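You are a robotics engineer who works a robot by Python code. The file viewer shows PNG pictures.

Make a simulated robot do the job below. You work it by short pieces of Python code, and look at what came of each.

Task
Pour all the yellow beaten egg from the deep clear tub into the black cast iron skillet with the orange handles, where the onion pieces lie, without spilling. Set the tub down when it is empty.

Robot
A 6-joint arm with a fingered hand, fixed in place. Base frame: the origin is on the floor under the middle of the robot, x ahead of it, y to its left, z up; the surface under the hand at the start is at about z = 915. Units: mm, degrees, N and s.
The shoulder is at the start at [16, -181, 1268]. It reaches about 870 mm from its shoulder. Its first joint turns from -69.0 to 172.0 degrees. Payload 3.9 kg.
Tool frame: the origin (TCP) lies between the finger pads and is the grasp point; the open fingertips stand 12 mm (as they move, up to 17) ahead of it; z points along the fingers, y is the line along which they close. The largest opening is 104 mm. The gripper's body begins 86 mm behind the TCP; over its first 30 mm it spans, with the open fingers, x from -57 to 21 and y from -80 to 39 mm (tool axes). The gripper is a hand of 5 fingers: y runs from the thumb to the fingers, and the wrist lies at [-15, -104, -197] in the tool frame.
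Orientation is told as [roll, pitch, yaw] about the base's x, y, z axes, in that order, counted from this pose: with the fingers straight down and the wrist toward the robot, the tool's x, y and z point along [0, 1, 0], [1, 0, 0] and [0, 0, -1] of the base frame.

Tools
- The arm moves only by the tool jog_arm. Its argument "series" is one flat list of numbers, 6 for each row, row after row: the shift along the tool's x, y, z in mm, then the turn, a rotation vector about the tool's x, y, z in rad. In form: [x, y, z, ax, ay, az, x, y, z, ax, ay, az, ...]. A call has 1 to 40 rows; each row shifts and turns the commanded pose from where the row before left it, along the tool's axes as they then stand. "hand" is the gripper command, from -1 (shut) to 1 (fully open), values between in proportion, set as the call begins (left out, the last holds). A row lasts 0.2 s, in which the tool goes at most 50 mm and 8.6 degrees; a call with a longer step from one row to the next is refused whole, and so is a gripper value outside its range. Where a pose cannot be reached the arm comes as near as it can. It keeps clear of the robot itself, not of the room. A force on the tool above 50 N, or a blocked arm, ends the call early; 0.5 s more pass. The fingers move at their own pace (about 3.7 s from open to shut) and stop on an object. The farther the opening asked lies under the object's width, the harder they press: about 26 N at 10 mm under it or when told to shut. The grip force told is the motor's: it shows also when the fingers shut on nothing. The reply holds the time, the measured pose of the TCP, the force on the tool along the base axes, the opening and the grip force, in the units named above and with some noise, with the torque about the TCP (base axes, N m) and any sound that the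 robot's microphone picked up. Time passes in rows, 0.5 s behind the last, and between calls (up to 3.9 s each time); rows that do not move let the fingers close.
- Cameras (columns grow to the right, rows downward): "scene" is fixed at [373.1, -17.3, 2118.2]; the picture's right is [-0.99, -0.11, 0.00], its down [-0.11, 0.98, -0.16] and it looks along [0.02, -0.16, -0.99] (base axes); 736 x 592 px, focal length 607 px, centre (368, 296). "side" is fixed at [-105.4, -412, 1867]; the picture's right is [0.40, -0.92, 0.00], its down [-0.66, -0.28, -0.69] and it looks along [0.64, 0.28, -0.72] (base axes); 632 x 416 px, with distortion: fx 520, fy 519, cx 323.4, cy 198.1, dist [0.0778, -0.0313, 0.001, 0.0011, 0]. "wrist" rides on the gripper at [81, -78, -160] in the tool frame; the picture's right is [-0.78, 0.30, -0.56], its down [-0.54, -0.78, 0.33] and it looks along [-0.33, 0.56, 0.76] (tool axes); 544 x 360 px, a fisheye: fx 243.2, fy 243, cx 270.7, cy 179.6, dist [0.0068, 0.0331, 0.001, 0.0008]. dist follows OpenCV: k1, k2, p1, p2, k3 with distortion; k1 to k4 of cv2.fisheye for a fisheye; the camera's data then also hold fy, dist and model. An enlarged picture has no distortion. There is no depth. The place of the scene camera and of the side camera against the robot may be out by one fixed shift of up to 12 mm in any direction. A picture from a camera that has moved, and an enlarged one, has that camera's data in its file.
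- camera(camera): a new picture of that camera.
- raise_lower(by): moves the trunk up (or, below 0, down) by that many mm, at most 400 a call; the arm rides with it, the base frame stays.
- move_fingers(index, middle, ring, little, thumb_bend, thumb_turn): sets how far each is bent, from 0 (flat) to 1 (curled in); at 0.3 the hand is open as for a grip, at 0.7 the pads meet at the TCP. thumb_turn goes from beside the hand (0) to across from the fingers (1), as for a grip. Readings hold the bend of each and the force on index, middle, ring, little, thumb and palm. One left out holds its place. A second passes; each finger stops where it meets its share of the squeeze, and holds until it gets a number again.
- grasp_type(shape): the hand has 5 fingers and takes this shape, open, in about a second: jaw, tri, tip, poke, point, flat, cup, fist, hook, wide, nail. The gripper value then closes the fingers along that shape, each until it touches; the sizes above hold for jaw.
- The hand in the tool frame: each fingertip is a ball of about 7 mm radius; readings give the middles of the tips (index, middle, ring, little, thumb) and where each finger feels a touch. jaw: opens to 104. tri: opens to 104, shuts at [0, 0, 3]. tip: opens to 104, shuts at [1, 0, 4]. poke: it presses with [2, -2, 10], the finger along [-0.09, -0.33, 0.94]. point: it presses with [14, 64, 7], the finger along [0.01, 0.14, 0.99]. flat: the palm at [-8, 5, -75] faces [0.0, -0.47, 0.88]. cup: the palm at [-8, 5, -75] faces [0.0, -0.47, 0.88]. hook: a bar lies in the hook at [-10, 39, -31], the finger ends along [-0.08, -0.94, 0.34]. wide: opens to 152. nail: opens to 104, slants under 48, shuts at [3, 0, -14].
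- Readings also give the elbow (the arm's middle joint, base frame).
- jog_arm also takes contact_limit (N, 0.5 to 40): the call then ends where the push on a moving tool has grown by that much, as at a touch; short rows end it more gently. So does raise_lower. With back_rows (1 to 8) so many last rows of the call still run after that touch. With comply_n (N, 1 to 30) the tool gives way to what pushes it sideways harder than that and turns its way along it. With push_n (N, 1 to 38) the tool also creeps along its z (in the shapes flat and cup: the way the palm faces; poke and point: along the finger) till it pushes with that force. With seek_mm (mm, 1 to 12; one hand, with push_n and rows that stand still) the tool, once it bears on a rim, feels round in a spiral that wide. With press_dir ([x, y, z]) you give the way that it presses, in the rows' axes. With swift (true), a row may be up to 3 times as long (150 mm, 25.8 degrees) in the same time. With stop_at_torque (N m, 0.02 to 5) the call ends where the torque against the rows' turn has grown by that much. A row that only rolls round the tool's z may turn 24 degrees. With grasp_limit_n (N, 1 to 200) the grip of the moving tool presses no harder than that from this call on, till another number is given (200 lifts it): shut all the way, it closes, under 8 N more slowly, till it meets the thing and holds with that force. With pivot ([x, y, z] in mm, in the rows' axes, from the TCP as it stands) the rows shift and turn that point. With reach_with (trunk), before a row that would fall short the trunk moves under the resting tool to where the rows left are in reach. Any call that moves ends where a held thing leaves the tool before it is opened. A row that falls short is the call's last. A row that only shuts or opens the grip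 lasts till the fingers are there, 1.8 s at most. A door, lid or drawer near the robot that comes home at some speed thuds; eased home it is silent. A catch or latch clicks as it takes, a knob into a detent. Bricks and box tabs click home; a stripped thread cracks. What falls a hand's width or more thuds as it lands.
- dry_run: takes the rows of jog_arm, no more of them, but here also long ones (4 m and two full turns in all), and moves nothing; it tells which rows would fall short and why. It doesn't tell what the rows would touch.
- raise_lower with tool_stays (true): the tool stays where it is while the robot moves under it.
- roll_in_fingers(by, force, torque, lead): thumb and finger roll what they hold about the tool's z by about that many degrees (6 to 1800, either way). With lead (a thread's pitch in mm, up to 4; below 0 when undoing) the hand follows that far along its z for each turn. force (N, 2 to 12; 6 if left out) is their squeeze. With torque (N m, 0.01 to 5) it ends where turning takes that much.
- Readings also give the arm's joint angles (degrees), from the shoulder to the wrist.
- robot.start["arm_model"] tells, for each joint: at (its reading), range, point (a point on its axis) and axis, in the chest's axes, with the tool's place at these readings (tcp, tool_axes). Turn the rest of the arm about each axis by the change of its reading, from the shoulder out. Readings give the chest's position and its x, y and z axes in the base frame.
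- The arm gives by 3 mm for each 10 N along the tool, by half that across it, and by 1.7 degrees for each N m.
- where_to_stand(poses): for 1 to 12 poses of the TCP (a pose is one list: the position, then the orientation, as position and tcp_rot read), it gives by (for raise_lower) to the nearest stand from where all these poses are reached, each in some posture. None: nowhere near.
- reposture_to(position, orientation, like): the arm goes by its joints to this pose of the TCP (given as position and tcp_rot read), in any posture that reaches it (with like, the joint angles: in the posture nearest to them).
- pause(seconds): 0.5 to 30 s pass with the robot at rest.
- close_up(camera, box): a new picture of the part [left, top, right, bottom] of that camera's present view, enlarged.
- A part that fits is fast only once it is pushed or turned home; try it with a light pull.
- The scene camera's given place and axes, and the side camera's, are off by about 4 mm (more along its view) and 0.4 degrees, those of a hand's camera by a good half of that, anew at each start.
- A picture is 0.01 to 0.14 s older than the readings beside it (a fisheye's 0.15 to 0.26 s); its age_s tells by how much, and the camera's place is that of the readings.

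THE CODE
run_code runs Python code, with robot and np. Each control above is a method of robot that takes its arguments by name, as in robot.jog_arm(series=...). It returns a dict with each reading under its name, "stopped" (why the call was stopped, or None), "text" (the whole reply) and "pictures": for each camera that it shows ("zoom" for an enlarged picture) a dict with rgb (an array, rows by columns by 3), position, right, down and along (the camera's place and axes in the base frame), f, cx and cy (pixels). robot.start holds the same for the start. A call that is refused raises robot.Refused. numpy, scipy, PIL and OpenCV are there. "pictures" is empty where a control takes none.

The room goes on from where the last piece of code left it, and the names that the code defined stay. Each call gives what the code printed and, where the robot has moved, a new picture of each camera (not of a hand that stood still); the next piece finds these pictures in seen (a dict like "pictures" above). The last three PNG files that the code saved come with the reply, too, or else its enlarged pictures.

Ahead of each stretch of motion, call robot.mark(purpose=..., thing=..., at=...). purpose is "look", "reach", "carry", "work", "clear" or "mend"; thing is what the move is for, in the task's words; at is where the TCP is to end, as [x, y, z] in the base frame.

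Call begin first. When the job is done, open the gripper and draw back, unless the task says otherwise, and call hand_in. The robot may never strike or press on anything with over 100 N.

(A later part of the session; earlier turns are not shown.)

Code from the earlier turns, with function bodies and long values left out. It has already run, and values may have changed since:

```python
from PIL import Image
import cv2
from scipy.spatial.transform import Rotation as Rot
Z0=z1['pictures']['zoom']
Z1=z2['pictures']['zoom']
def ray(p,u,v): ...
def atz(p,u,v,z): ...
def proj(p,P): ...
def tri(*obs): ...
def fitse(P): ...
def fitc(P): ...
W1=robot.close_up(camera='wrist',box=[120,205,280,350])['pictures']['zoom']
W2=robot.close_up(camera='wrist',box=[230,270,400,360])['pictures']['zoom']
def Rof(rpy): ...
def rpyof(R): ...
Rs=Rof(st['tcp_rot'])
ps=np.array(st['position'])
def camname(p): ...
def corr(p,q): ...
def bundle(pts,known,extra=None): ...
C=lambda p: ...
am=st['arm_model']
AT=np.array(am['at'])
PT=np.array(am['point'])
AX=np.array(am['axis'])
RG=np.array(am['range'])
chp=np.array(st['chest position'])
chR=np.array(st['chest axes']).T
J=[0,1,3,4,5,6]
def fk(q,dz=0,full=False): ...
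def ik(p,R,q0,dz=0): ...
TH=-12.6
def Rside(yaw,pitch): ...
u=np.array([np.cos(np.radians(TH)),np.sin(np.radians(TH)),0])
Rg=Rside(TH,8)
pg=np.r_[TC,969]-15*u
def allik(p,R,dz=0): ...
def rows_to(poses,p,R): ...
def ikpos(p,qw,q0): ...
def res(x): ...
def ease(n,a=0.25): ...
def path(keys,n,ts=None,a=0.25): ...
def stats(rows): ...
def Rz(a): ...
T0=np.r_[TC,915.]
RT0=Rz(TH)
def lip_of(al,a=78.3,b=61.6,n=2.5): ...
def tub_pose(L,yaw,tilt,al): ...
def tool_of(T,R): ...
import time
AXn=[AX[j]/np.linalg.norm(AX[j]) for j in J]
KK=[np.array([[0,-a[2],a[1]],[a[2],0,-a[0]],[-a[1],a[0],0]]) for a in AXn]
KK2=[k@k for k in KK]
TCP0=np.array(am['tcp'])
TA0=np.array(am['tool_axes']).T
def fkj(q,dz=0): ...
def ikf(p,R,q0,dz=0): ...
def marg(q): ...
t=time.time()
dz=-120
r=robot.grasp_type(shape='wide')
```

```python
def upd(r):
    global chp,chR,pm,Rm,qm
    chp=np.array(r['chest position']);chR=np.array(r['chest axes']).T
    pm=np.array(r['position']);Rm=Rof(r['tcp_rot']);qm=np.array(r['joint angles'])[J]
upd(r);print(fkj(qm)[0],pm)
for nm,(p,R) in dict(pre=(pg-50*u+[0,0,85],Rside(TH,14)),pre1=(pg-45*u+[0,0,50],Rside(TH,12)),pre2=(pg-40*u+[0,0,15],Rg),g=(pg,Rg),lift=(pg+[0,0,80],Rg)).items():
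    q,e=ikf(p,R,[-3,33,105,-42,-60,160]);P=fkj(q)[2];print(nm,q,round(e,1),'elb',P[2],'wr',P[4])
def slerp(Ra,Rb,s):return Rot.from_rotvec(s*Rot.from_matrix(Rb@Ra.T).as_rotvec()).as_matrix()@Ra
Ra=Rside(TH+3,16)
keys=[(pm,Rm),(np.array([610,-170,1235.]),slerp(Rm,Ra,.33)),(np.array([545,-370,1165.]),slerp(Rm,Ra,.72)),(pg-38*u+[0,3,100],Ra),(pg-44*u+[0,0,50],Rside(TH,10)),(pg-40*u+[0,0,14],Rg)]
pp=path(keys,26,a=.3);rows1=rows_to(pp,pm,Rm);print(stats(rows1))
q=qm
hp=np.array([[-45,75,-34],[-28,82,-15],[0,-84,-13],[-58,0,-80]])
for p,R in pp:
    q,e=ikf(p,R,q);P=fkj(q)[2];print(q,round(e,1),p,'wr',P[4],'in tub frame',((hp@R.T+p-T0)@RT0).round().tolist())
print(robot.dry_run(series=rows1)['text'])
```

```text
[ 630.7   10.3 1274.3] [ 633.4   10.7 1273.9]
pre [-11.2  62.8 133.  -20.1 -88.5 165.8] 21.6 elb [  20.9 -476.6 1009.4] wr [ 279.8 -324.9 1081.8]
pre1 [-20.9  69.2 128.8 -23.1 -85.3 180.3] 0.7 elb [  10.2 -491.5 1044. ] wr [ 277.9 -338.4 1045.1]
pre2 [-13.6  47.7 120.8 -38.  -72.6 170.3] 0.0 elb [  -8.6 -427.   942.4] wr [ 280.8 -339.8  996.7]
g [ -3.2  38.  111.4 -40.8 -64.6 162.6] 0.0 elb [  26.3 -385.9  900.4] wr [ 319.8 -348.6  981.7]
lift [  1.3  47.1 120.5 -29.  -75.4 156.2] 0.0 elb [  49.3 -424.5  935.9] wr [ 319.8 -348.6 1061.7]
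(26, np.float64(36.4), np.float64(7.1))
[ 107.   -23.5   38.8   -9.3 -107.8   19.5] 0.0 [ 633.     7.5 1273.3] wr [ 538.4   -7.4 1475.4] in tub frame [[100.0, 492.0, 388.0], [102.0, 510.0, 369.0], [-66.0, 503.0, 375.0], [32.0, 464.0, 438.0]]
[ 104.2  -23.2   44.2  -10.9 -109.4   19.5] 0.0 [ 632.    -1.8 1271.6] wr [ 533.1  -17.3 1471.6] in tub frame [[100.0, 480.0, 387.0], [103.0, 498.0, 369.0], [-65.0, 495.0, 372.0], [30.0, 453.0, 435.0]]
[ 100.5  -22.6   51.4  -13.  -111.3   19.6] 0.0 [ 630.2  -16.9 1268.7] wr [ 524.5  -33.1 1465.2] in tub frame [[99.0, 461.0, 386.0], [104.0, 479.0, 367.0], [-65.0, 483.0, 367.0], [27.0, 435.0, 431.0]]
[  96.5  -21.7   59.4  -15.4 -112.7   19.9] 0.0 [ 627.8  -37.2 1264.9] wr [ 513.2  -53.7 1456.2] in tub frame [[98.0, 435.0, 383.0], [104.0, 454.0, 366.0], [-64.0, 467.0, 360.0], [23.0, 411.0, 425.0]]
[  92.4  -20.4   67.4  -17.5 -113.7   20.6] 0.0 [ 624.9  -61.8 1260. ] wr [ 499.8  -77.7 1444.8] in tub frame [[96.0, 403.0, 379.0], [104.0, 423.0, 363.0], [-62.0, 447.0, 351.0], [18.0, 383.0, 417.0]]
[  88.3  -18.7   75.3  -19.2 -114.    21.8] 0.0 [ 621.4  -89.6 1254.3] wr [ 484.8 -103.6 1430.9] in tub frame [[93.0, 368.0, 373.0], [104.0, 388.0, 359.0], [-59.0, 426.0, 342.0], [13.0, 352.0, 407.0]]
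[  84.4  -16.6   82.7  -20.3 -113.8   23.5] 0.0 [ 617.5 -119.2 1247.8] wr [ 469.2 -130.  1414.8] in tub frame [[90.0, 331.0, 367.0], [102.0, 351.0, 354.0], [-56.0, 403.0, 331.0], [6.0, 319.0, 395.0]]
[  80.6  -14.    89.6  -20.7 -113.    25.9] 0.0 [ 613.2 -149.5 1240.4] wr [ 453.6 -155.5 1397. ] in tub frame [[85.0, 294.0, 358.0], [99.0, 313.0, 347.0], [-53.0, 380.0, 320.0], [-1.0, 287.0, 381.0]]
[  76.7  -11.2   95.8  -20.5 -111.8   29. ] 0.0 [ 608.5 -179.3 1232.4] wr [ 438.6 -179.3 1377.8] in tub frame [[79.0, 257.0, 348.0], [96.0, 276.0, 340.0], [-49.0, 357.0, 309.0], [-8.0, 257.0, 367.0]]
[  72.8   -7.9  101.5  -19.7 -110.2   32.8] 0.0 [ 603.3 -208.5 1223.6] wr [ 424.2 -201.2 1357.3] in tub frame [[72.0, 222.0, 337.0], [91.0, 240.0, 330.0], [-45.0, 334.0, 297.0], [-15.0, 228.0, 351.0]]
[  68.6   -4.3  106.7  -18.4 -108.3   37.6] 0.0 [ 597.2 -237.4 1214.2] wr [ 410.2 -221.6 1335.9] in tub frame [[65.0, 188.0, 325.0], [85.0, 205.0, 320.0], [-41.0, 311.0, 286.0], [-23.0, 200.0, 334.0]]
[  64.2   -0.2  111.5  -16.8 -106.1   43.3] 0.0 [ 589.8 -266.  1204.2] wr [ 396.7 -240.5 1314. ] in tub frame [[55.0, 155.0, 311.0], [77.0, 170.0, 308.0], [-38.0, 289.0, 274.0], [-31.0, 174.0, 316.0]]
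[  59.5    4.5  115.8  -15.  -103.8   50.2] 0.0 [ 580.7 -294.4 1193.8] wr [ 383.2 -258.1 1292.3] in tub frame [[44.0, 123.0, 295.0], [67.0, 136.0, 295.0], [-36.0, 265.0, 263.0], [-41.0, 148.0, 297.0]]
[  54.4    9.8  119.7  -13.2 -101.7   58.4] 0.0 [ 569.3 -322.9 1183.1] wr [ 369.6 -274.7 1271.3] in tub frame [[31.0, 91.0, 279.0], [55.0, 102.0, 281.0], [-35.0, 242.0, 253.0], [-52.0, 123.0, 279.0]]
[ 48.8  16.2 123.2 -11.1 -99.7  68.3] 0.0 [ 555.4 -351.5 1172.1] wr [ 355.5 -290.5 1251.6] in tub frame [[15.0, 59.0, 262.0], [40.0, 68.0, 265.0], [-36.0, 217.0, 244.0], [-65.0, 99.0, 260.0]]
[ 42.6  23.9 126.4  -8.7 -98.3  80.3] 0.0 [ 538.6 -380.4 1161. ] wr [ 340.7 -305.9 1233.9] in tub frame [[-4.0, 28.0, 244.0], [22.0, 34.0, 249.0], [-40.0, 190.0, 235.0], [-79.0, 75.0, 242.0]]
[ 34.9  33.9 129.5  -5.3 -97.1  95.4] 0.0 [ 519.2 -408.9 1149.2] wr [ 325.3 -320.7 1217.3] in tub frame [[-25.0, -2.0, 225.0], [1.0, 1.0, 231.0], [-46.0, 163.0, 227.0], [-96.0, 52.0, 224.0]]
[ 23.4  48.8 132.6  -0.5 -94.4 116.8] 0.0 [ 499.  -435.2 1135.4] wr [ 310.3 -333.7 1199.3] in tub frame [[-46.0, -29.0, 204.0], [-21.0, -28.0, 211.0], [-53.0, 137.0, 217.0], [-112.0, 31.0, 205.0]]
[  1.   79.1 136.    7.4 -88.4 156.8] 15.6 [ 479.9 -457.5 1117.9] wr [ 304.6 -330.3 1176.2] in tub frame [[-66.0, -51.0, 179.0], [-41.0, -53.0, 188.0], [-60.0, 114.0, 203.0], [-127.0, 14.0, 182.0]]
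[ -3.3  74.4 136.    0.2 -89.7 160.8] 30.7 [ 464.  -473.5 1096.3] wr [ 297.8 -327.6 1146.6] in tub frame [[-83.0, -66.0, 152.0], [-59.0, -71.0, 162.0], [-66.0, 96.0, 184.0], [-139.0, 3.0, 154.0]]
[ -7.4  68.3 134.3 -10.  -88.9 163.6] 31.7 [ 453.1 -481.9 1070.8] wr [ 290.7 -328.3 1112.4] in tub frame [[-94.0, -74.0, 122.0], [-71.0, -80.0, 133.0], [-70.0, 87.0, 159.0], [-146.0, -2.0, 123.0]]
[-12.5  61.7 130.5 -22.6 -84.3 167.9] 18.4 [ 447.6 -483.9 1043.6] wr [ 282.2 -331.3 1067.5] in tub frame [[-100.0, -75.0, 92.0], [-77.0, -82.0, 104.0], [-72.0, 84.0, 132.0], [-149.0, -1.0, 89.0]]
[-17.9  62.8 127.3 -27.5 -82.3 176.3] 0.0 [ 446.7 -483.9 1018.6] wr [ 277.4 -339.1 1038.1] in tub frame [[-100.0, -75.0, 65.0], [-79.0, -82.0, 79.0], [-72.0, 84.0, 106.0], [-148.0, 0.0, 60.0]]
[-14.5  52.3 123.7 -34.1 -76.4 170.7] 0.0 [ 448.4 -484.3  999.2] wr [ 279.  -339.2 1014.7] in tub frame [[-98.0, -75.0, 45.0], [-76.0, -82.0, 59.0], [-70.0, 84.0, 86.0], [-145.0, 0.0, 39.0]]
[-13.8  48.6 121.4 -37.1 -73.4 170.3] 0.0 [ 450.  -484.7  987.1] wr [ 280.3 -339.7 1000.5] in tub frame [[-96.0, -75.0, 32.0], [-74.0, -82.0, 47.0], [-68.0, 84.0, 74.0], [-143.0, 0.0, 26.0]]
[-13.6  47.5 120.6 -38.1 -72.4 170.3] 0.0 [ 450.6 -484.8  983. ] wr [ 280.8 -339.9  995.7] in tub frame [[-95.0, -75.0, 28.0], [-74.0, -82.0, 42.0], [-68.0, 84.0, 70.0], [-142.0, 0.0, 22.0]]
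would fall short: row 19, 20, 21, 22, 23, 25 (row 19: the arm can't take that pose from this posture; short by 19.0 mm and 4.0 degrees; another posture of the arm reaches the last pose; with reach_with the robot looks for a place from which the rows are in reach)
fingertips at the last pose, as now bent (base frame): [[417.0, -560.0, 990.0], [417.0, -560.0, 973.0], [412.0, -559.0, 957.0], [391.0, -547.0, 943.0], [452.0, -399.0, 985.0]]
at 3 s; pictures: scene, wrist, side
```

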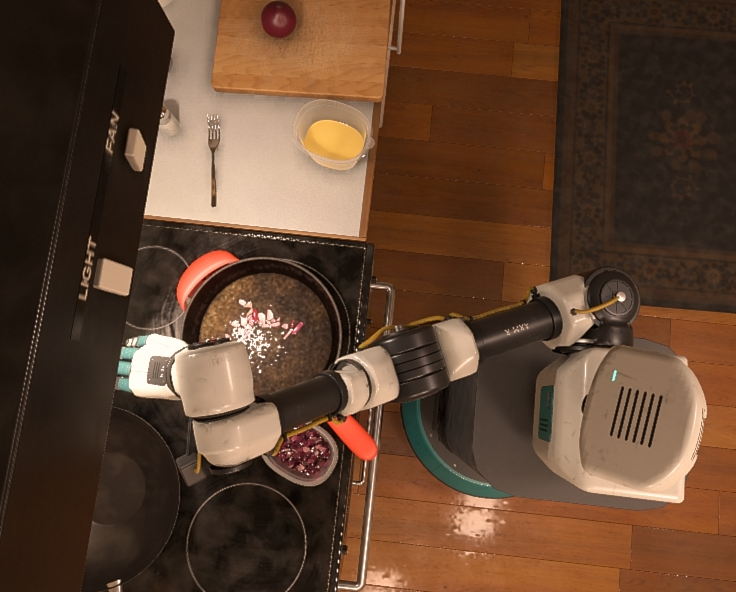

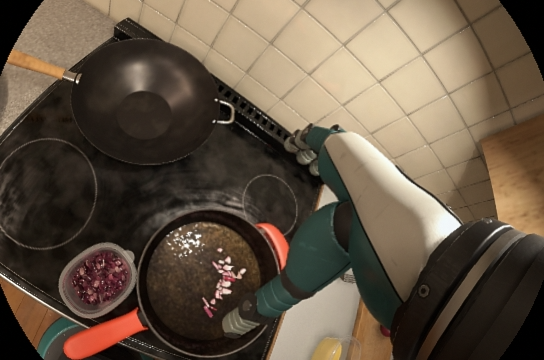

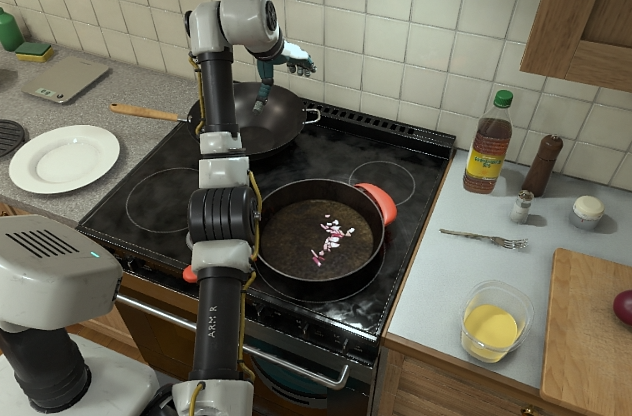

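```python
for dy in (0,6,12):
  for b,h in ((10,110),(20,70),(25,40),(20,10),(0,0)):
    q,e=ikf(pg-b*u+[0,0,h],Rside(TH+dy,8),[-3,33,105,-42,-60,160]);print(dy,b,h,q,round(e,1))
Ra=Rside(TH+8,9);pa=pg-12*u+[0,0,100]
keys=[(pm,Rm),(np.array([618,-165,1235.]),slerp(Rm,Ra,.33)),(np.array([562,-360,1168.]),slerp(Rm,Ra,.74)),(pa,Ra)]
pp=path(keys,22,a=.3);rows1=rows_to(pp,pm,Rm);print(stats(rows1))
q=qm
for p,R in pp:
    q,e=ikf(p,R,q);P=fkj(q)[2];print(q,round(e,1),p,'wr',P[4],'low',(hp@R.T+p)[:,2].min().round())
print(robot.dry_run(series=rows1)['text'])
```

```text
0 10 110 [ -0.3  55.5 125.3 -23.3 -81.3 159.6] 0.0
0 20 70 [ -6.3  52.7 123.7 -29.2 -77.8 164.1] 0.0
0 25 40 [ -8.7  48.5 121.2 -34.1 -74.  165.7] 0.0
0 20 10 [ -7.9  42.4 116.5 -39.  -68.6 165.4] 0.0
0 0 0 [ -3.2  38.  111.4 -40.8 -64.6 162.6] 0.0
6 10 110 [ -9.3  67.6 126.4 -20.3 -75.9 173.2] 28.7
6 20 70 [-16.5  66.6 124.6 -26.6 -73.6 179.6] 24.0
6 25 40 [-22.2  68.5 122.3 -29.5 -73.5 186.5] 4.3
6 20 10 [-16.2  54.5 117.4 -35.6 -65.7 177.1] 0.0
6 0 0 [ -9.2  46.5 112.5 -37.3 -60.4 170. ] 0.0
12 10 110 [-11.5  72.8 126.7 -18.8 -68.6 177.6] 63.7
12 20 70 [-17.   65.9 123.8 -30.2 -63.3 182.1] 62.3
12 25 40 [-21.3  65.2 121.1 -34.6 -62.3 186.8] 46.3
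12 20 10 [-30.2  74.4 117.  -35.1 -65.5 200.1] 13.3
12 0 0 [-17.3  58.2 112.3 -36.  -56.4 182.8] 0.0
(22, np.float64(35.0), np.float64(7.6))
[ 106.7  -23.4   39.3   -9.4 -107.9   19.5] 0.0 [ 633.2    6.9 1273.1] wr [ 538.1   -8.4 1474.9] low 1284.0
[ 103.3  -23.    45.8  -11.1 -109.7   19.5] 0.0 [ 632.5   -4.5 1270.6] wr [ 531.9  -21.2 1469.7] low 1283.0
[  98.9  -22.2   54.3  -13.2 -111.4   19.7] 0.0 [ 631.3  -22.6 1266.7] wr [ 522.2  -41.3 1461. ] low 1278.0
[  94.3  -20.9   63.3  -15.2 -112.6   20.2] 0.0 [ 629.7  -46.5 1261.5] wr [ 509.4  -66.8 1448.9] low 1269.0
[  89.7  -19.1   72.2  -16.6 -113.    21.3] 0.0 [ 627.6  -74.8 1255.3] wr [ 494.5  -95.8 1433.8] low 1259.0
[  85.2  -16.8   80.7  -17.3 -112.7   23.2] 0.0 [ 625.  -105.7 1248.5] wr [ 478.3 -125.8 1416.1] low 1247.0
[  80.9  -14.    88.4  -17.1 -111.9   26. ] 0.0 [ 621.6 -137.4 1241.4] wr [ 461.7 -154.8 1396.8] low 1236.0
[  76.8  -10.8   95.3  -16.3 -110.5   29.7] 0.0 [ 617.5 -168.7 1234.1] wr [ 445.4 -181.4 1376.4] low 1225.0
[  72.6   -7.2  101.5  -15.1 -108.7   34.5] 0.0 [ 612.4 -199.7 1226.7] wr [ 429.4 -205.7 1355.1] low 1215.0
[  68.2   -3.2  107.1  -13.6 -106.4   40.3] 0.0 [ 606.3 -230.1 1218.9] wr [ 413.9 -227.6 1332.9] low 1205.0
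[  63.4    1.1  112.1  -12.  -103.6   47.2] 0.0 [ 599.1 -260.  1210.2] wr [ 399.2 -247.2 1309.8] low 1195.0
[  58.2    6.   116.5  -10.3 -100.3   55.2] 0.0 [ 590.5 -289.3 1200.3] wr [ 385.3 -264.9 1286. ] low 1185.0
[ 52.4  11.5 120.3  -8.8 -96.6  64.4] 0.0 [ 580.4 -317.9 1188.9] wr [ 372.1 -281.1 1261.5] low 1174.0
[ 45.7  17.8 123.6  -7.7 -92.4  75.1] 0.0 [ 568.8 -345.8 1175.7] wr [ 359.3 -296.  1236.3] low 1162.0
[ 37.9  25.2 126.2  -6.9 -87.8  87.7] 0.0 [ 555.4 -372.9 1160.3] wr [ 346.6 -310.2 1210.3] low 1144.0
[ 28.6  34.3 128.1  -6.9 -82.8 103. ] 0.0 [ 540.3 -399.3 1142.8] wr [ 333.7 -324.  1183.6] low 1119.0
[ 17.4  45.7 129.1  -8.  -78.  122.2] 0.0 [ 524.6 -424.2 1124.3] wr [ 321.3 -336.9 1157.2] low 1094.0
[ -0.8  68.4 129.3  -9.3 -74.4 155.2] 0.3 [ 509.5 -446.5 1106.5] wr [ 310.6 -348.  1133.1] low 1071.0
[-13.5  82.2 128.7 -12.3 -75.  178.4] 18.1 [ 496.4 -465.1 1091. ] wr [ 310.  -343.6 1110.2] low 1052.0
[-14.4  78.7 127.7 -15.7 -74.9 180.1] 29.8 [ 486.4 -479.2 1079. ] wr [ 305.9 -346.6 1095.2] low 1037.0
[-14.3  75.8 127.1 -17.7 -74.8 180.1] 37.2 [ 480.1 -487.9 1071.5] wr [ 303.7 -348.9 1086.9] low 1027.0
[-14.2  74.8 126.8 -18.3 -74.8 180.1] 39.4 [ 478.  -490.9 1069. ] wr [ 303.1 -349.6 1084.1] low 1024.0
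would fall short: row 19, 20, 21, 22 (row 19: the arm can't take that pose from this posture; short by 29.0 mm and 4.0 degrees; the last pose is in reach with the trunk moved by 50.0 mm; with reach_with the robot looks for a place from which the rows are in reach)
fingertips at the last pose, as now bent (base frame): [[456.0, -570.0, 1076.0], [455.0, -570.0, 1059.0], [449.0, -569.0, 1043.0], [428.0, -561.0, 1030.0], [468.0, -405.0, 1071.0]]
at 3 s; pictures: scene, wrist, side
```

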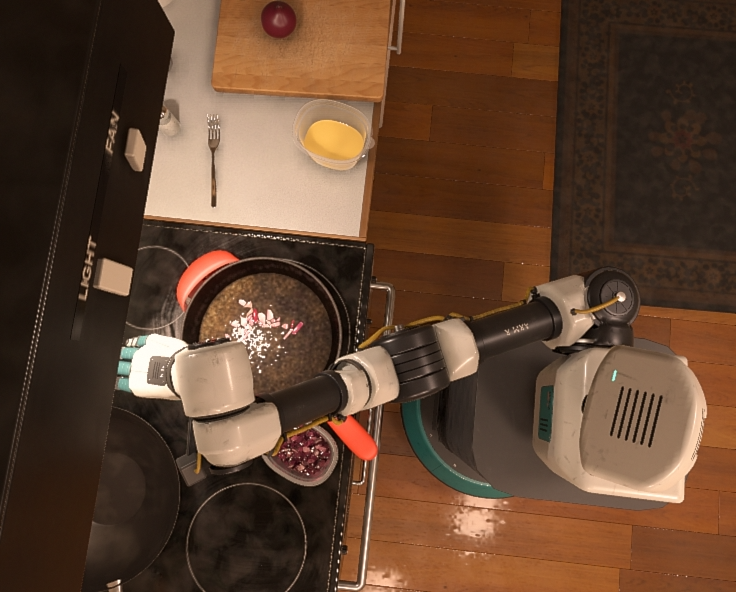

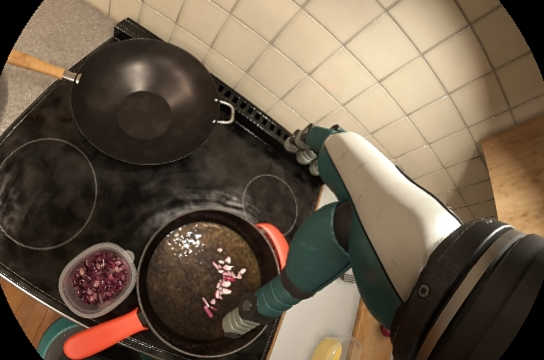

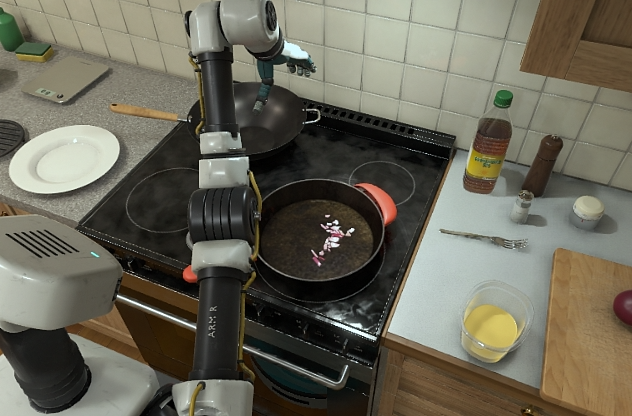

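```python
Ra=Rside(TH-2,8);pa=pg-12*u+[0,0,95]
keys=[(pm,Rm),(np.array([618,-165,1235.]),slerp(Rm,Ra,.33)),(np.array([562,-360,1165.]),slerp(Rm,Ra,.74)),(pa,Ra)]
pp=path(keys,22,a=.3);rows1=rows_to(pp,pm,Rm);print(stats(rows1))
q=qm
for p,R in pp: q,e=ikf(p,R,q)
print(q,e)
print(robot.dry_run(series=rows1)['text'])
AL=58
pour=[tool_of(*tub_pose(L,yaw,t,AL)) for L,yaw,t in (([612,-125,1085],55,0),([612,-120,1040],60,55),([612,-118,1020],66,90),([612,-118,1020],72,120))]
keys=[(pg,Rg),(pg+[3,3,60],Rg),(np.array([570,-370,1065.]),Rside(18,8))]+pour
for p,R in path(keys,24,a=.1):
    q,e=ikf(p,R,q);P=fkj(q)[2];print(q,round(e,1),p,'wr',P[4],'elb',P[2])
print(robot.dry_run(series=rows_to(pp[1::2]+path(keys,28,a=.1),pm,Rm))['text'])
```

```text
(22, np.float64(35.3), np.float64(8.1))
[  1.9  47.9 123.6 -28.4 -80.4 154.9] 0.00025939249076912906
every row is in reach
fingertips at the last pose, as now bent (base frame): [[443.0, -566.0, 1071.0], [442.0, -566.0, 1054.0], [437.0, -564.0, 1037.0], [417.0, -552.0, 1024.0], [483.0, -406.0, 1065.0]]
[ -2.5  39.5 113.4 -38.5 -66.7 161.1] 0.0 [ 489.7 -493.7  984.3] wr [ 320.  -348.5  997. ] elb [  30.2 -392.9  905.8]
[  0.3  42.3 117.4 -33.7 -71.5 156.8] 0.0 [ 491.4 -492.  1020.7] wr [ 322.1 -346.5 1033.4] elb [  43.8 -405.   916.4]
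[  4.4  42.6 120.1 -29.8 -72.9 150.9] 0.0 [ 500.6 -480.7 1051. ] wr [ 325.4 -342.2 1063.2] elb [  61.2 -406.1  918.6]
[  7.8  40.4 121.3 -26.6 -69.7 144.5] 0.0 [ 517.1 -458.7 1066.1] wr [ 329.2 -337.9 1077.5] elb [  75.9 -396.6  912.2]
[ 10.3  37.  121.6 -22.4 -64.  137.5] 0.0 [ 537.5 -428.7 1070.3] wr [ 334.8 -334.6 1081.5] elb [  88.3 -381.5  902.2]
[ 12.6  33.3 121.4 -16.1 -57.7 129.4] 0.0 [ 558.3 -393.3 1067.9] wr [ 343.4 -332.7 1079.8] elb [  99.8 -363.7  892. ]
[ 14.7  29.7 121.2  -7.1 -53.  120.4] 0.0 [ 576.4 -355.3 1063.2] wr [ 354.4 -331.  1076.3] elb [ 111.8 -346.   884. ]
[ 16.9  26.6 121.    3.4 -50.6 111.3] 0.0 [ 589.9 -317.  1058.7] wr [ 367.  -328.6 1072.9] elb [ 123.8 -330.5  878.9]
[ 18.9  24.1 120.5  13.8 -49.8 102.8] 0.0 [ 599.6 -280.8 1055.3] wr [ 380.8 -325.  1069.2] elb [ 135.5 -317.3  876.2]
[ 21.   22.  119.6  22.8 -49.9  94.6] 0.0 [ 606.3 -248.9 1053.4] wr [ 394.7 -320.3 1066.3] elb [ 147.  -306.   875.4]
[ 23.   20.3 118.6  29.6 -50.7  86.5] 0.0 [ 610.8 -223.4 1053.5] wr [ 407.3 -315.4 1065.7] elb [ 158.1 -296.9  876.1]
[ 24.9  19.1 117.7  33.6 -51.8  78. ] 0.0 [ 614.  -206.7 1056.1] wr [ 416.9 -311.6 1069.2] elb [ 168.4 -290.6  878.3]
[ 26.7  18.5 117.3  35.2 -52.7  68.7] 0.0 [ 616.3 -198.8 1061.1] wr [ 422.5 -309.5 1076.8] elb [ 177.5 -287.2  881.4]
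[ 28.1  18.2 117.4  35.  -53.2  58.5] 0.0 [ 617.7 -197.1 1067.8] wr [ 424.4 -308.1 1086.5] elb [ 184.8 -285.4  884.6]
[ 29.2  17.9 117.9  34.1 -53.1  47.4] 0.0 [ 618.1 -198.2 1075.2] wr [ 423.5 -306.6 1096. ] elb [ 190.2 -284.   887. ]
[ 29.9  17.6 118.7  33.4 -52.7  35.8] 0.0 [ 617.5 -199.  1082.5] wr [ 421.2 -304.  1103.6] elb [ 193.7 -281.9  888.3]
[ 30.3  16.9 119.8  33.6 -52.2  23.8] 0.0 [ 615.8 -196.2 1088.7] wr [ 418.6 -299.8 1109. ] elb [ 196.2 -278.1  888.4]
[ 30.6  15.7 121.   34.8 -52.4  12. ] 0.0 [ 612.9 -188.1 1093.3] wr [ 416.4 -293.3 1112.5] elb [ 198.4 -271.5  887.4]
[ 30.7  14.1 122.4  36.6 -53.1   0.3] 0.0 [ 608.7 -176.5 1096.6] wr [ 414.1 -285.2 1114.7] elb [ 200.  -263.   885.7]
[ 30.5  12.6 123.9  38.8 -53.9 -11.3] 0.0 [ 603.2 -163.6 1098.9] wr [ 411.  -276.8 1115.4] elb [ 200.  -254.2  883.3]
[ 29.9  11.4 125.6  41.4 -54.5 -22.9] 0.0 [ 596.2 -151.5 1100.7] wr [ 406.6 -269.3 1114.4] elb [ 197.6 -247.4  880.2]
[ 29.   10.6 127.4  44.5 -55.  -34.7] 0.0 [ 588.2 -140.4 1102.2] wr [ 401.5 -263.1 1112.5] elb [ 193.5 -243.   877. ]
[ 28.3  10.2 128.8  47.2 -55.7 -44.3] 0.0 [ 581.1 -131.7 1103.3] wr [ 397.2 -258.7 1111.4] elb [ 190.1 -240.7  874.6]
[ 28.1  10.  129.4  48.2 -56.2 -47.9] 0.0 [ 578.3 -128.4 1103.7] wr [ 395.6 -257.1 1111.3] elb [ 189.  -239.9  873.9]
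every row is in reach
fingertips at the last pose, as now bent (base frame): [[572.0, -72.0, 1167.0], [581.0, -84.0, 1175.0], [586.0, -96.0, 1186.0], [574.0, -118.0, 1198.0], [552.0, -186.0, 1048.0]]
at 3 s; pictures: scene, wrist, side
```

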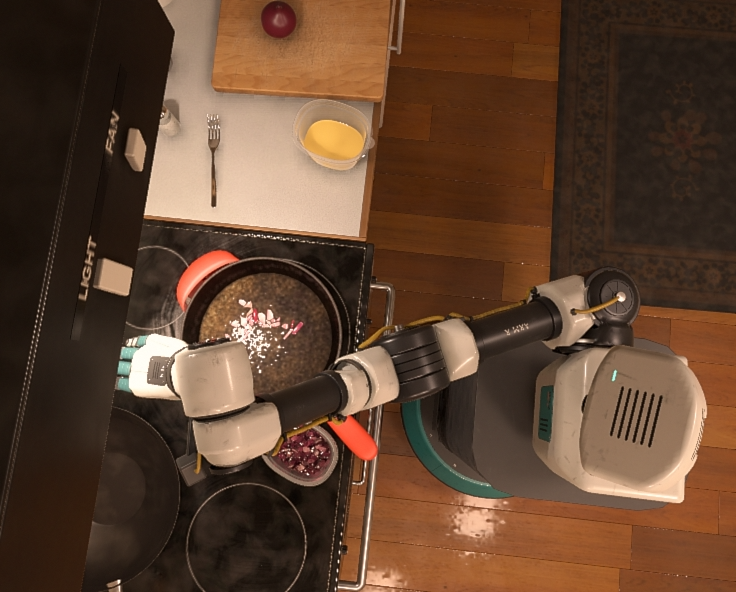

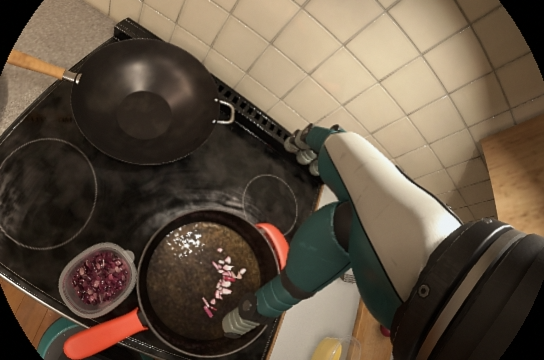

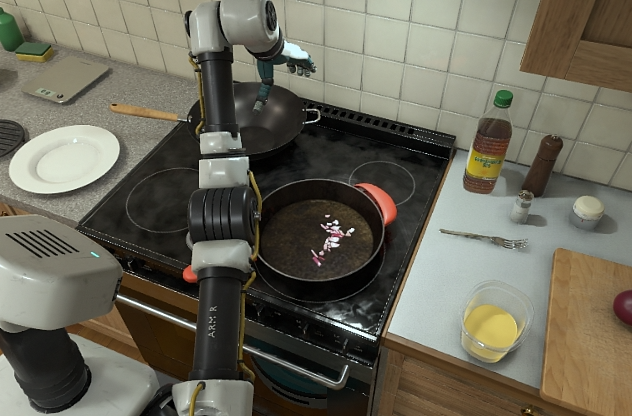

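```python
keys=[(pm,Rm),(np.array([618,-165,1235.]),slerp(Rm,Ra,.33)),(np.array([562,-360,1165.]),slerp(Rm,Ra,.74)),(pa,Ra)]
rows1=rows_to(path(keys,23,a=.3),pm,Rm)
robot.mark(purpose='reach',thing='deep clear tub',at=[float(x) for x in pg])
r=robot.jog_arm(series=rows1,hand=1);print(r['text']);upd(r);print(pa,rpyof(Ra))
A0=robot.close_up(camera='scene',box=[275,55,445,205])['pictures']['zoom']
A1=robot.close_up(camera='side',box=[415,255,595,400])['pictures']['zoom']
A2=robot.close_up(camera='wrist',box=[160,80,420,340])['pictures']['zoom']
for n,a in zip('abc',(A0,A1,A2)):Image.fromarray(a['rgb']).save(n+'.png')
```

```text
clock: 7.9
position: [476.1, -491.0, 1061.3]
tcp_rot: [81.7, 0.2, -104.7]
contact_force: [-0.2, -0.1, 0.7]
moment: [0.01, 0.05, 0.0]
finger_gap: 151.9
grip_force: 0.0
shape: wide
bend: [0.14, 0.16, 0.13, 0.0, 0.0, 1.0]
finger forces: [0.0, 0.0, 0.1, 0.0, 0.1, 0.0]
fingertips: [[6.4, 82.1, -13.9], [-11.0, 83.7, -13.7], [-28.5, 83.7, -17.2], [-45.1, 75.9, -36.3], [-0.3, -84.1, -15.8]]
joint angles: [1.9, 47.4, 0.0, 124.2, -28.5, -80.9, 154.1]
elbow: [51.7, -426.3, 936.3]
joints allow a turn about the tool's z of: [20.0, -40.0]
trunk travel left (down, up): [-271.0, 186.0]
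chest position: [-5.0, -3.9, 1166.1]
chest axes: [[0.9957, 0.0003, -0.0926], [0.0, 1.0, 0.0034], [0.0926, -0.0034, 0.9957]]
[ 478.  -490.9 1064. ] [  82.     0.  -104.6]
at 8 s; pictures: scene, wrist, side, a.png, b.png, c.png
```

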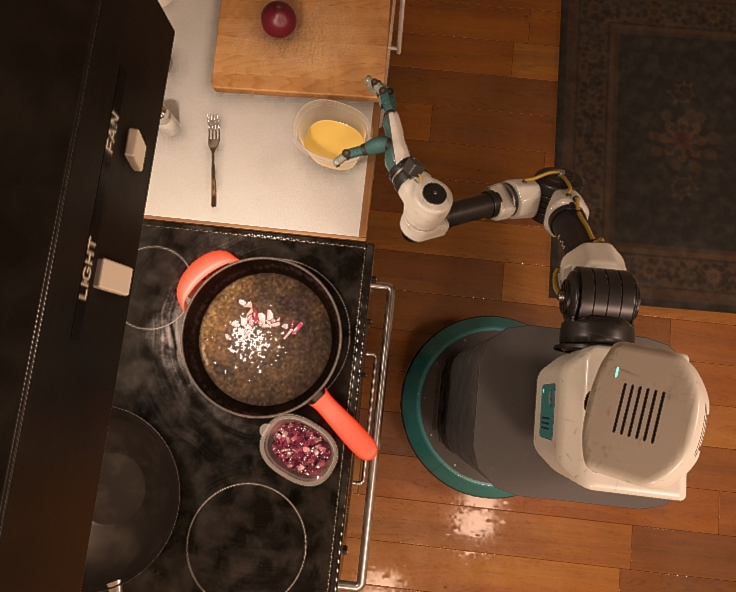

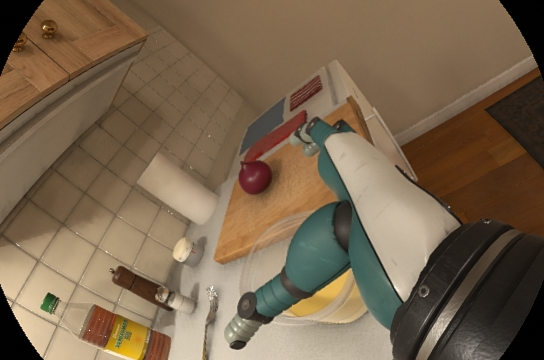

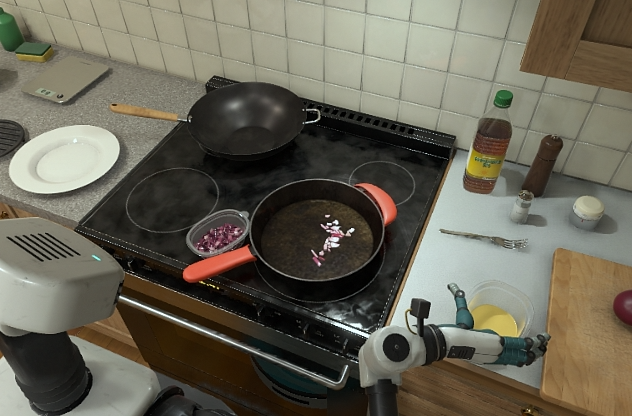

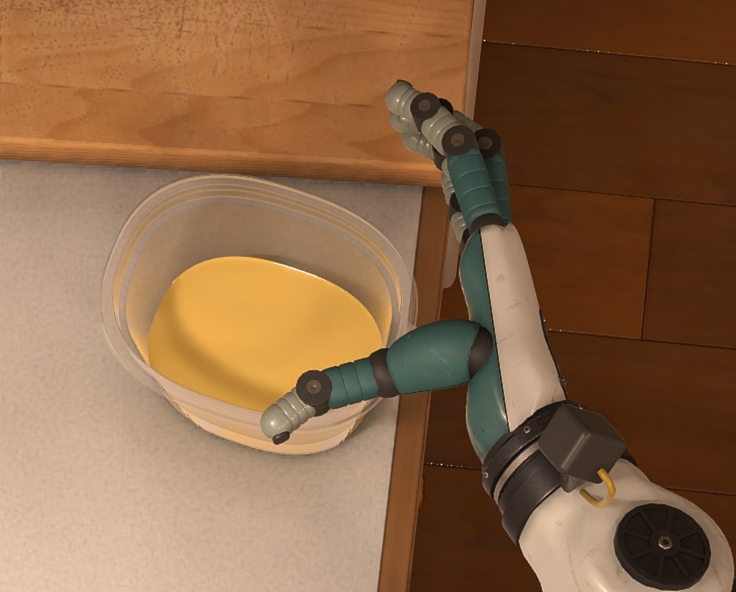

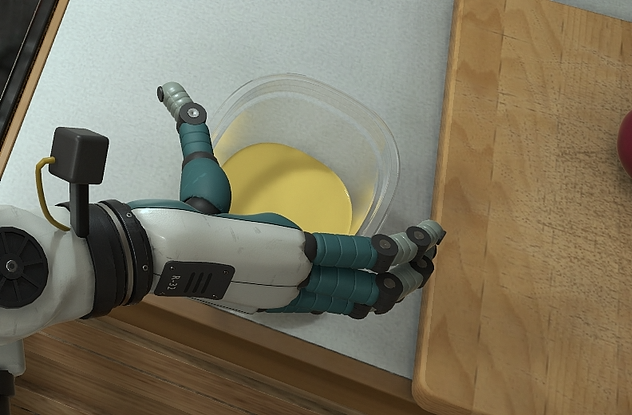

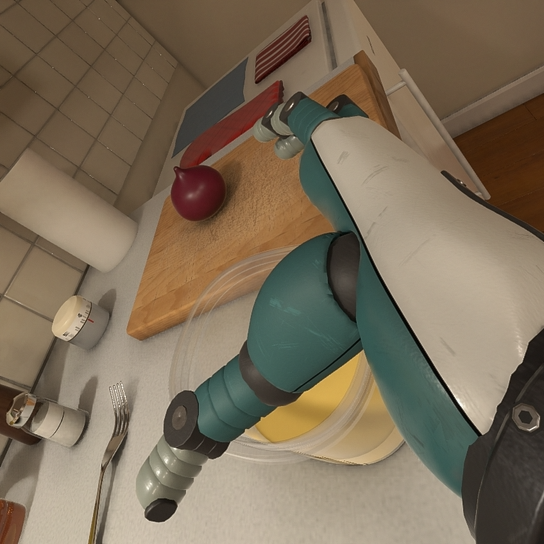

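```python
tips2=np.array(r['fingertips'])@Rm.T+pm
print(proj(C(A0),tips2[[0,4]]),proj(C(A1),tips2[[0,4]]),proj(C(A2),tips2[[0,4]]))
B0=robot.close_up(camera='scene',box=[305,68,430,180])['pictures']['zoom']
def se(a,b,z,n=2.5,N=120):
    t=np.linspace(0,2*np.pi,N);return np.stack([a*np.sign(np.cos(t))*np.abs(np.cos(t))**(2/n),b*np.sign(np.sin(t))*np.abs(np.sin(t))**(2/n),np.full(N,float(z))],1)
def overlay(p,Ps,name,k=2):
    im=cv2.resize(np.ascontiguousarray(p['rgb']),None,fx=k,fy=k,interpolation=cv2.INTER_CUBIC)
    for P in Ps:
        for x in proj(C(p),P):cv2.circle(im,(int(x[0]*k),int(x[1]*k)),1 if len(P)>10 else 3,(255,0,0),-1)
    Image.fromarray(im).save(name)
mod=[se(78.3,61.6,84)@RT0.T+T0,se(60.7,47.5,20)@RT0.T+T0,tips2]
overlay(A0,mod,'a.png');overlay(A1,mod,'b.png');overlay(A2,mod,'c.png')
tl=lambda P:Rm.T@(P-pm)
for nm,o in dict(thIP=((315,386),(193,113)),iPIP=((458,140),(385,245)),iDIP=((425,106),(421,235))).items():
    X,e=tri((C(A0),*o[0]),(C(A1),*o[1]));print(nm,tl(X),e[0])
def attool(p,uu,v,x):
    o,d=ray(C(p),uu,v);o=tl(o);d=Rm.T@d;return o+d*(x-o[0])/d[0]
print('thumb inner',[attool(A0,*a,0) for a in [(266,410),(298,384),(330,367),(370,355),(390,345),(420,326),(460,320)]])
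print('thumb axis',[attool(A0,*a,0) for a in [(382,374),(478,352)]])
print('palm',[attool(A0,*a,-5) for a in [(470,315),(459,270),(465,240)]])
print('index inner',[attool(A0,*a,10) for a in [(467,226),(447,165),(420,130),(386,103)]],attool(A0,485,224,12))
```

```text
[[395.7 106.9]
 [273.4 430.3]] [[423.9 230.8]
 [167.9  93.6]] [[264.9 131.3]
 [165.4 474.9]]
thIP [ 11.3 -62.3 -30.4] 0.06429810154044467
iPIP [ 20.   67.6 -52.5] 0.22932467078286622
iDIP [ 18.4  80.9 -30.5] 0.9175729829162692
thumb inner [array([  0. , -76. ,  -8.8]), array([  0. , -59.5, -18.5]), array([  0. , -47.1, -29.8]), array([  0. , -36. , -45.5]), array([  0. , -28.6, -52.7]), array([  0. , -15.6, -62.7]), array([  0. ,  -7.3, -79.5])]
thumb axis [array([  0. , -43.1, -54.3]), array([  0. , -19.8, -93.1])]
palm [array([ -5. ,  -1.5, -81.6]), array([ -5. ,  18.2, -68.6]), array([ -5. ,  33.2, -66. ])]
index inner [array([ 10. ,  33. , -68.9]), array([ 10. ,  59.2, -49. ]), array([ 10. ,  72.3, -30.5]), array([ 10. ,  80.8, -10. ])] [ 12.   35.4 -77.1]
at 8 s; pictures: a.png, b.png, c.png
```

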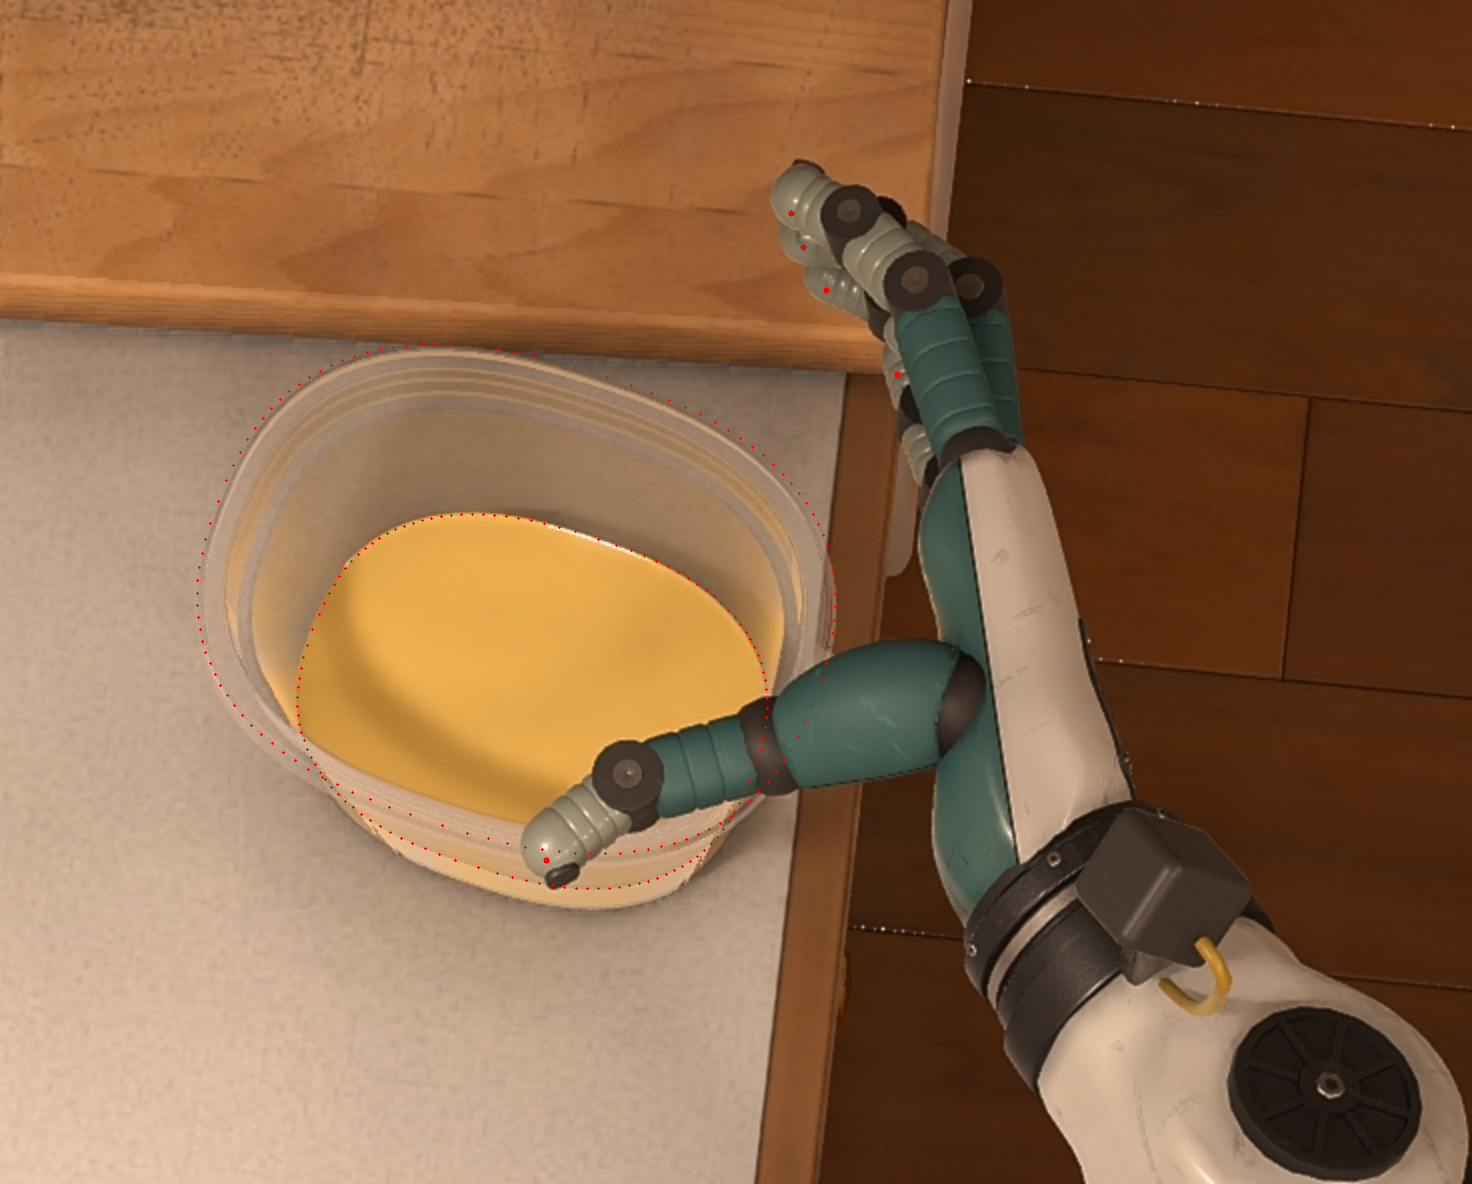

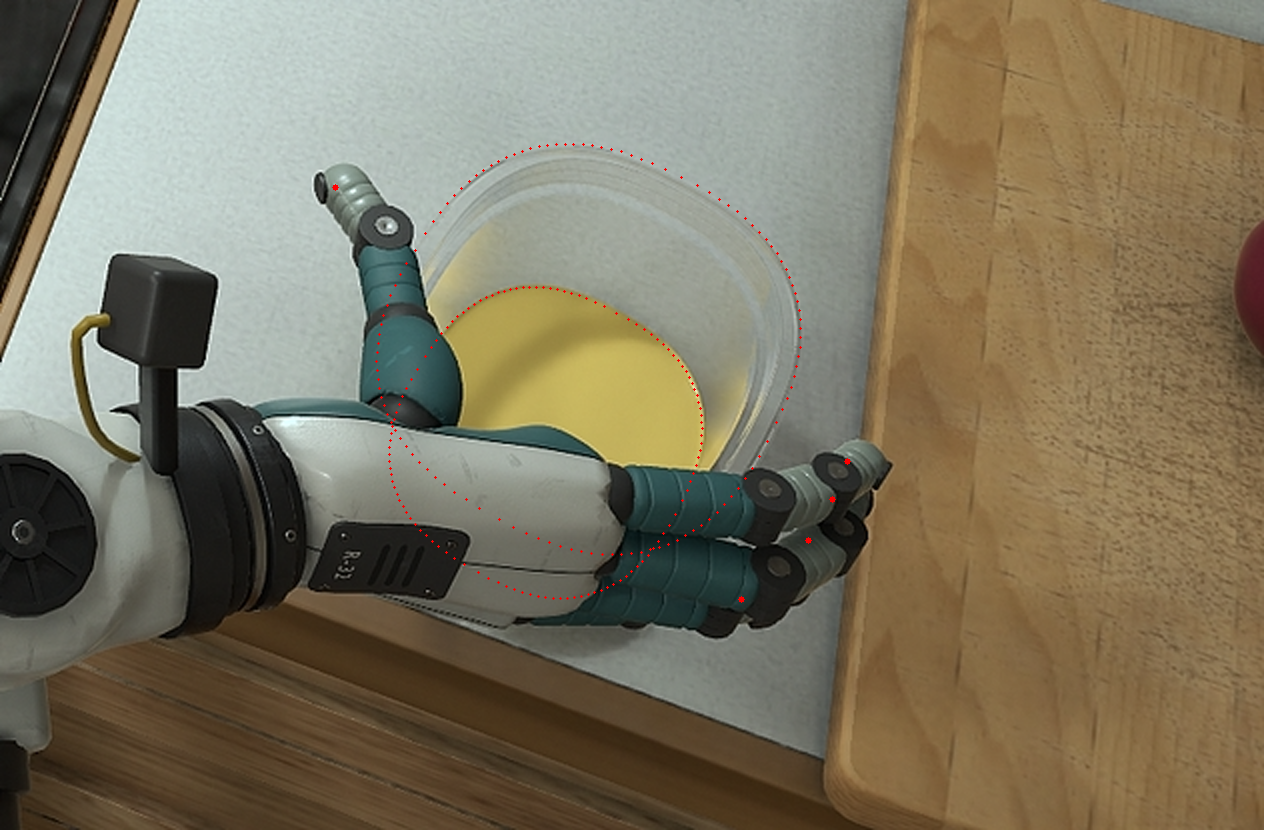

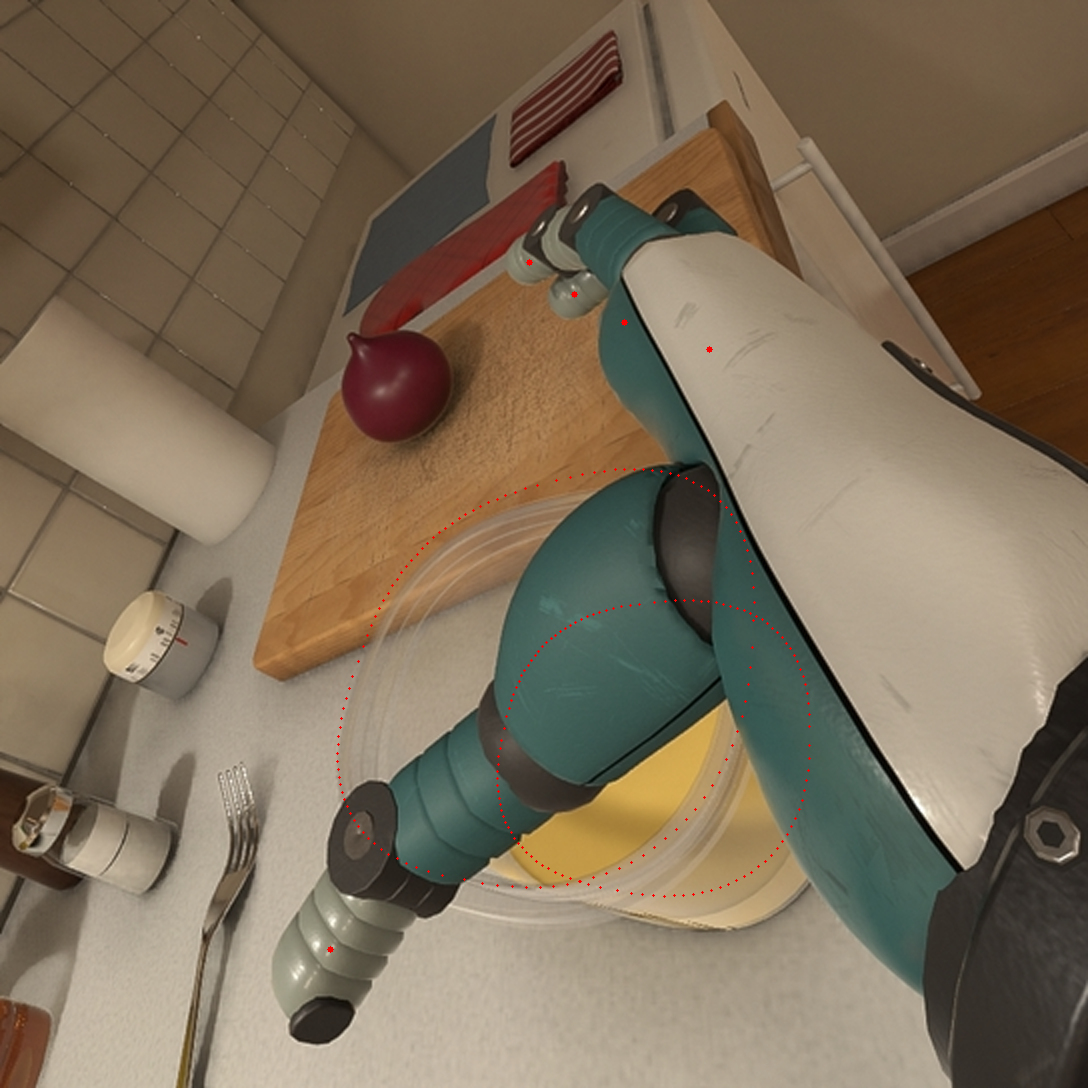

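```python
def attool0(p,uu,v,x):
    o,d=ray(C(p),uu,v);o=Rs.T@(o-ps);d=Rs.T@d;return o+d*(x-o[0])/d[0]
print('jaw thumb IP',attool0(W1,441,229,11.3),'MCP',attool0(W2,160,105,0),'tip',attool0(W1,420,268,0))
print('wide thumb IP',attool(A2,179,416,11.3),'MCP',attool(A2,270,370,0),'tip',attool(A2,160,485,0))
led0=[(172,285),(180,225),(205,180),(250,150),(310,138),(380,150),(450,172),(505,210),(533,265),(533,300)]
led1=[(230,118),(265,94),(305,88),(350,102),(395,130),(420,165),(420,200)]
for z in (975,980,985,990):
    print(z,fitse(np.array([atz(C(Z0),*a,z) for a in led0]+[atz(C(Z1),*a,z) for a in led1])))
def rho(P):
    d=(P-T0)@RT0;return d.round(1),((abs(d[0])/60.7)**2.5+(abs(d[1])/47.5)**2.5)**.4
for a in [(400,486),(330,471),(440,482)]:print('bottom',rho(atz(C(Z0),*a,917)))
for a in [(290,367),(230,350),(190,315)]:print('bottom',rho(atz(C(Z1),*a,917)))
D0=robot.close_up(camera='scene',box=[190,0,350,140])['pictures']['zoom']
D1=robot.close_up(camera='side',box=[490,190,632,335])['pictures']['zoom']
D2=robot.close_up(camera='wrist',box=[170,140,370,350])['pictures']['zoom']
for n,a in zip('abc',(D0,D1,D2)):Image.fromarray(a['rgb']).resize((a['rgb'].shape[1]*2,a['rgb'].shape[0]*2),Image.LANCZOS).save(n+'.png')
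print(D2['position'],A2['position'],pm+Rm@[81,-78,-160])
```

```text
jaw thumb IP [ 11.3 -54.2 -21. ] MCP [  0.  -43.3 -46.4] tip [  0.  -60.6   5.7]
wide thumb IP [ 11.3 -67.9 -33.1] MCP [  0.  -49.  -58.3] tip [  0.  -87.3 -14.9]
975 (array([ 508.5, -500. ,   68.6,   55.5,   -4.5,    2.5]), np.float64(1.9507840893738684))
980 (array([ 507.2, -499.2,   67.5,   54.1,   -6.1,    2.5]), np.float64(1.3348926463875863))
985 (array([ 505.9, -498.3,   66.5,   52.8,   -7.8,    2.5]), np.float64(0.9645441439804648))
990 (array([ 504.6, -497.4,   65.7,   51.7,   -9.6,    2.4]), np.float64(1.1316881963464065))
bottom (array([-28.8,  43.5,   2. ]), np.float64(0.9825468537534462))
bottom (array([-1.2, 46.4,  2. ]), np.float64(0.9766904306319907))
bottom (array([-42.8,  37.1,   2. ]), np.float64(0.9822979085496792))
bottom (array([-49.5, -28.7,   2. ]), np.float64(0.9523165487126402))
bottom (array([-58.9,   0.1,   2. ]), np.float64(0.9698575553066779))
bottom (array([-53. ,  25.4,   2. ]), np.float64(0.9674196286503001))
[ 353.6 -377.4 1164.7] [ 353.6 -377.4 1164.7] [ 354.  -378.7 1164.8]
at 8 s; pictures: a.png, b.png, c.png
```

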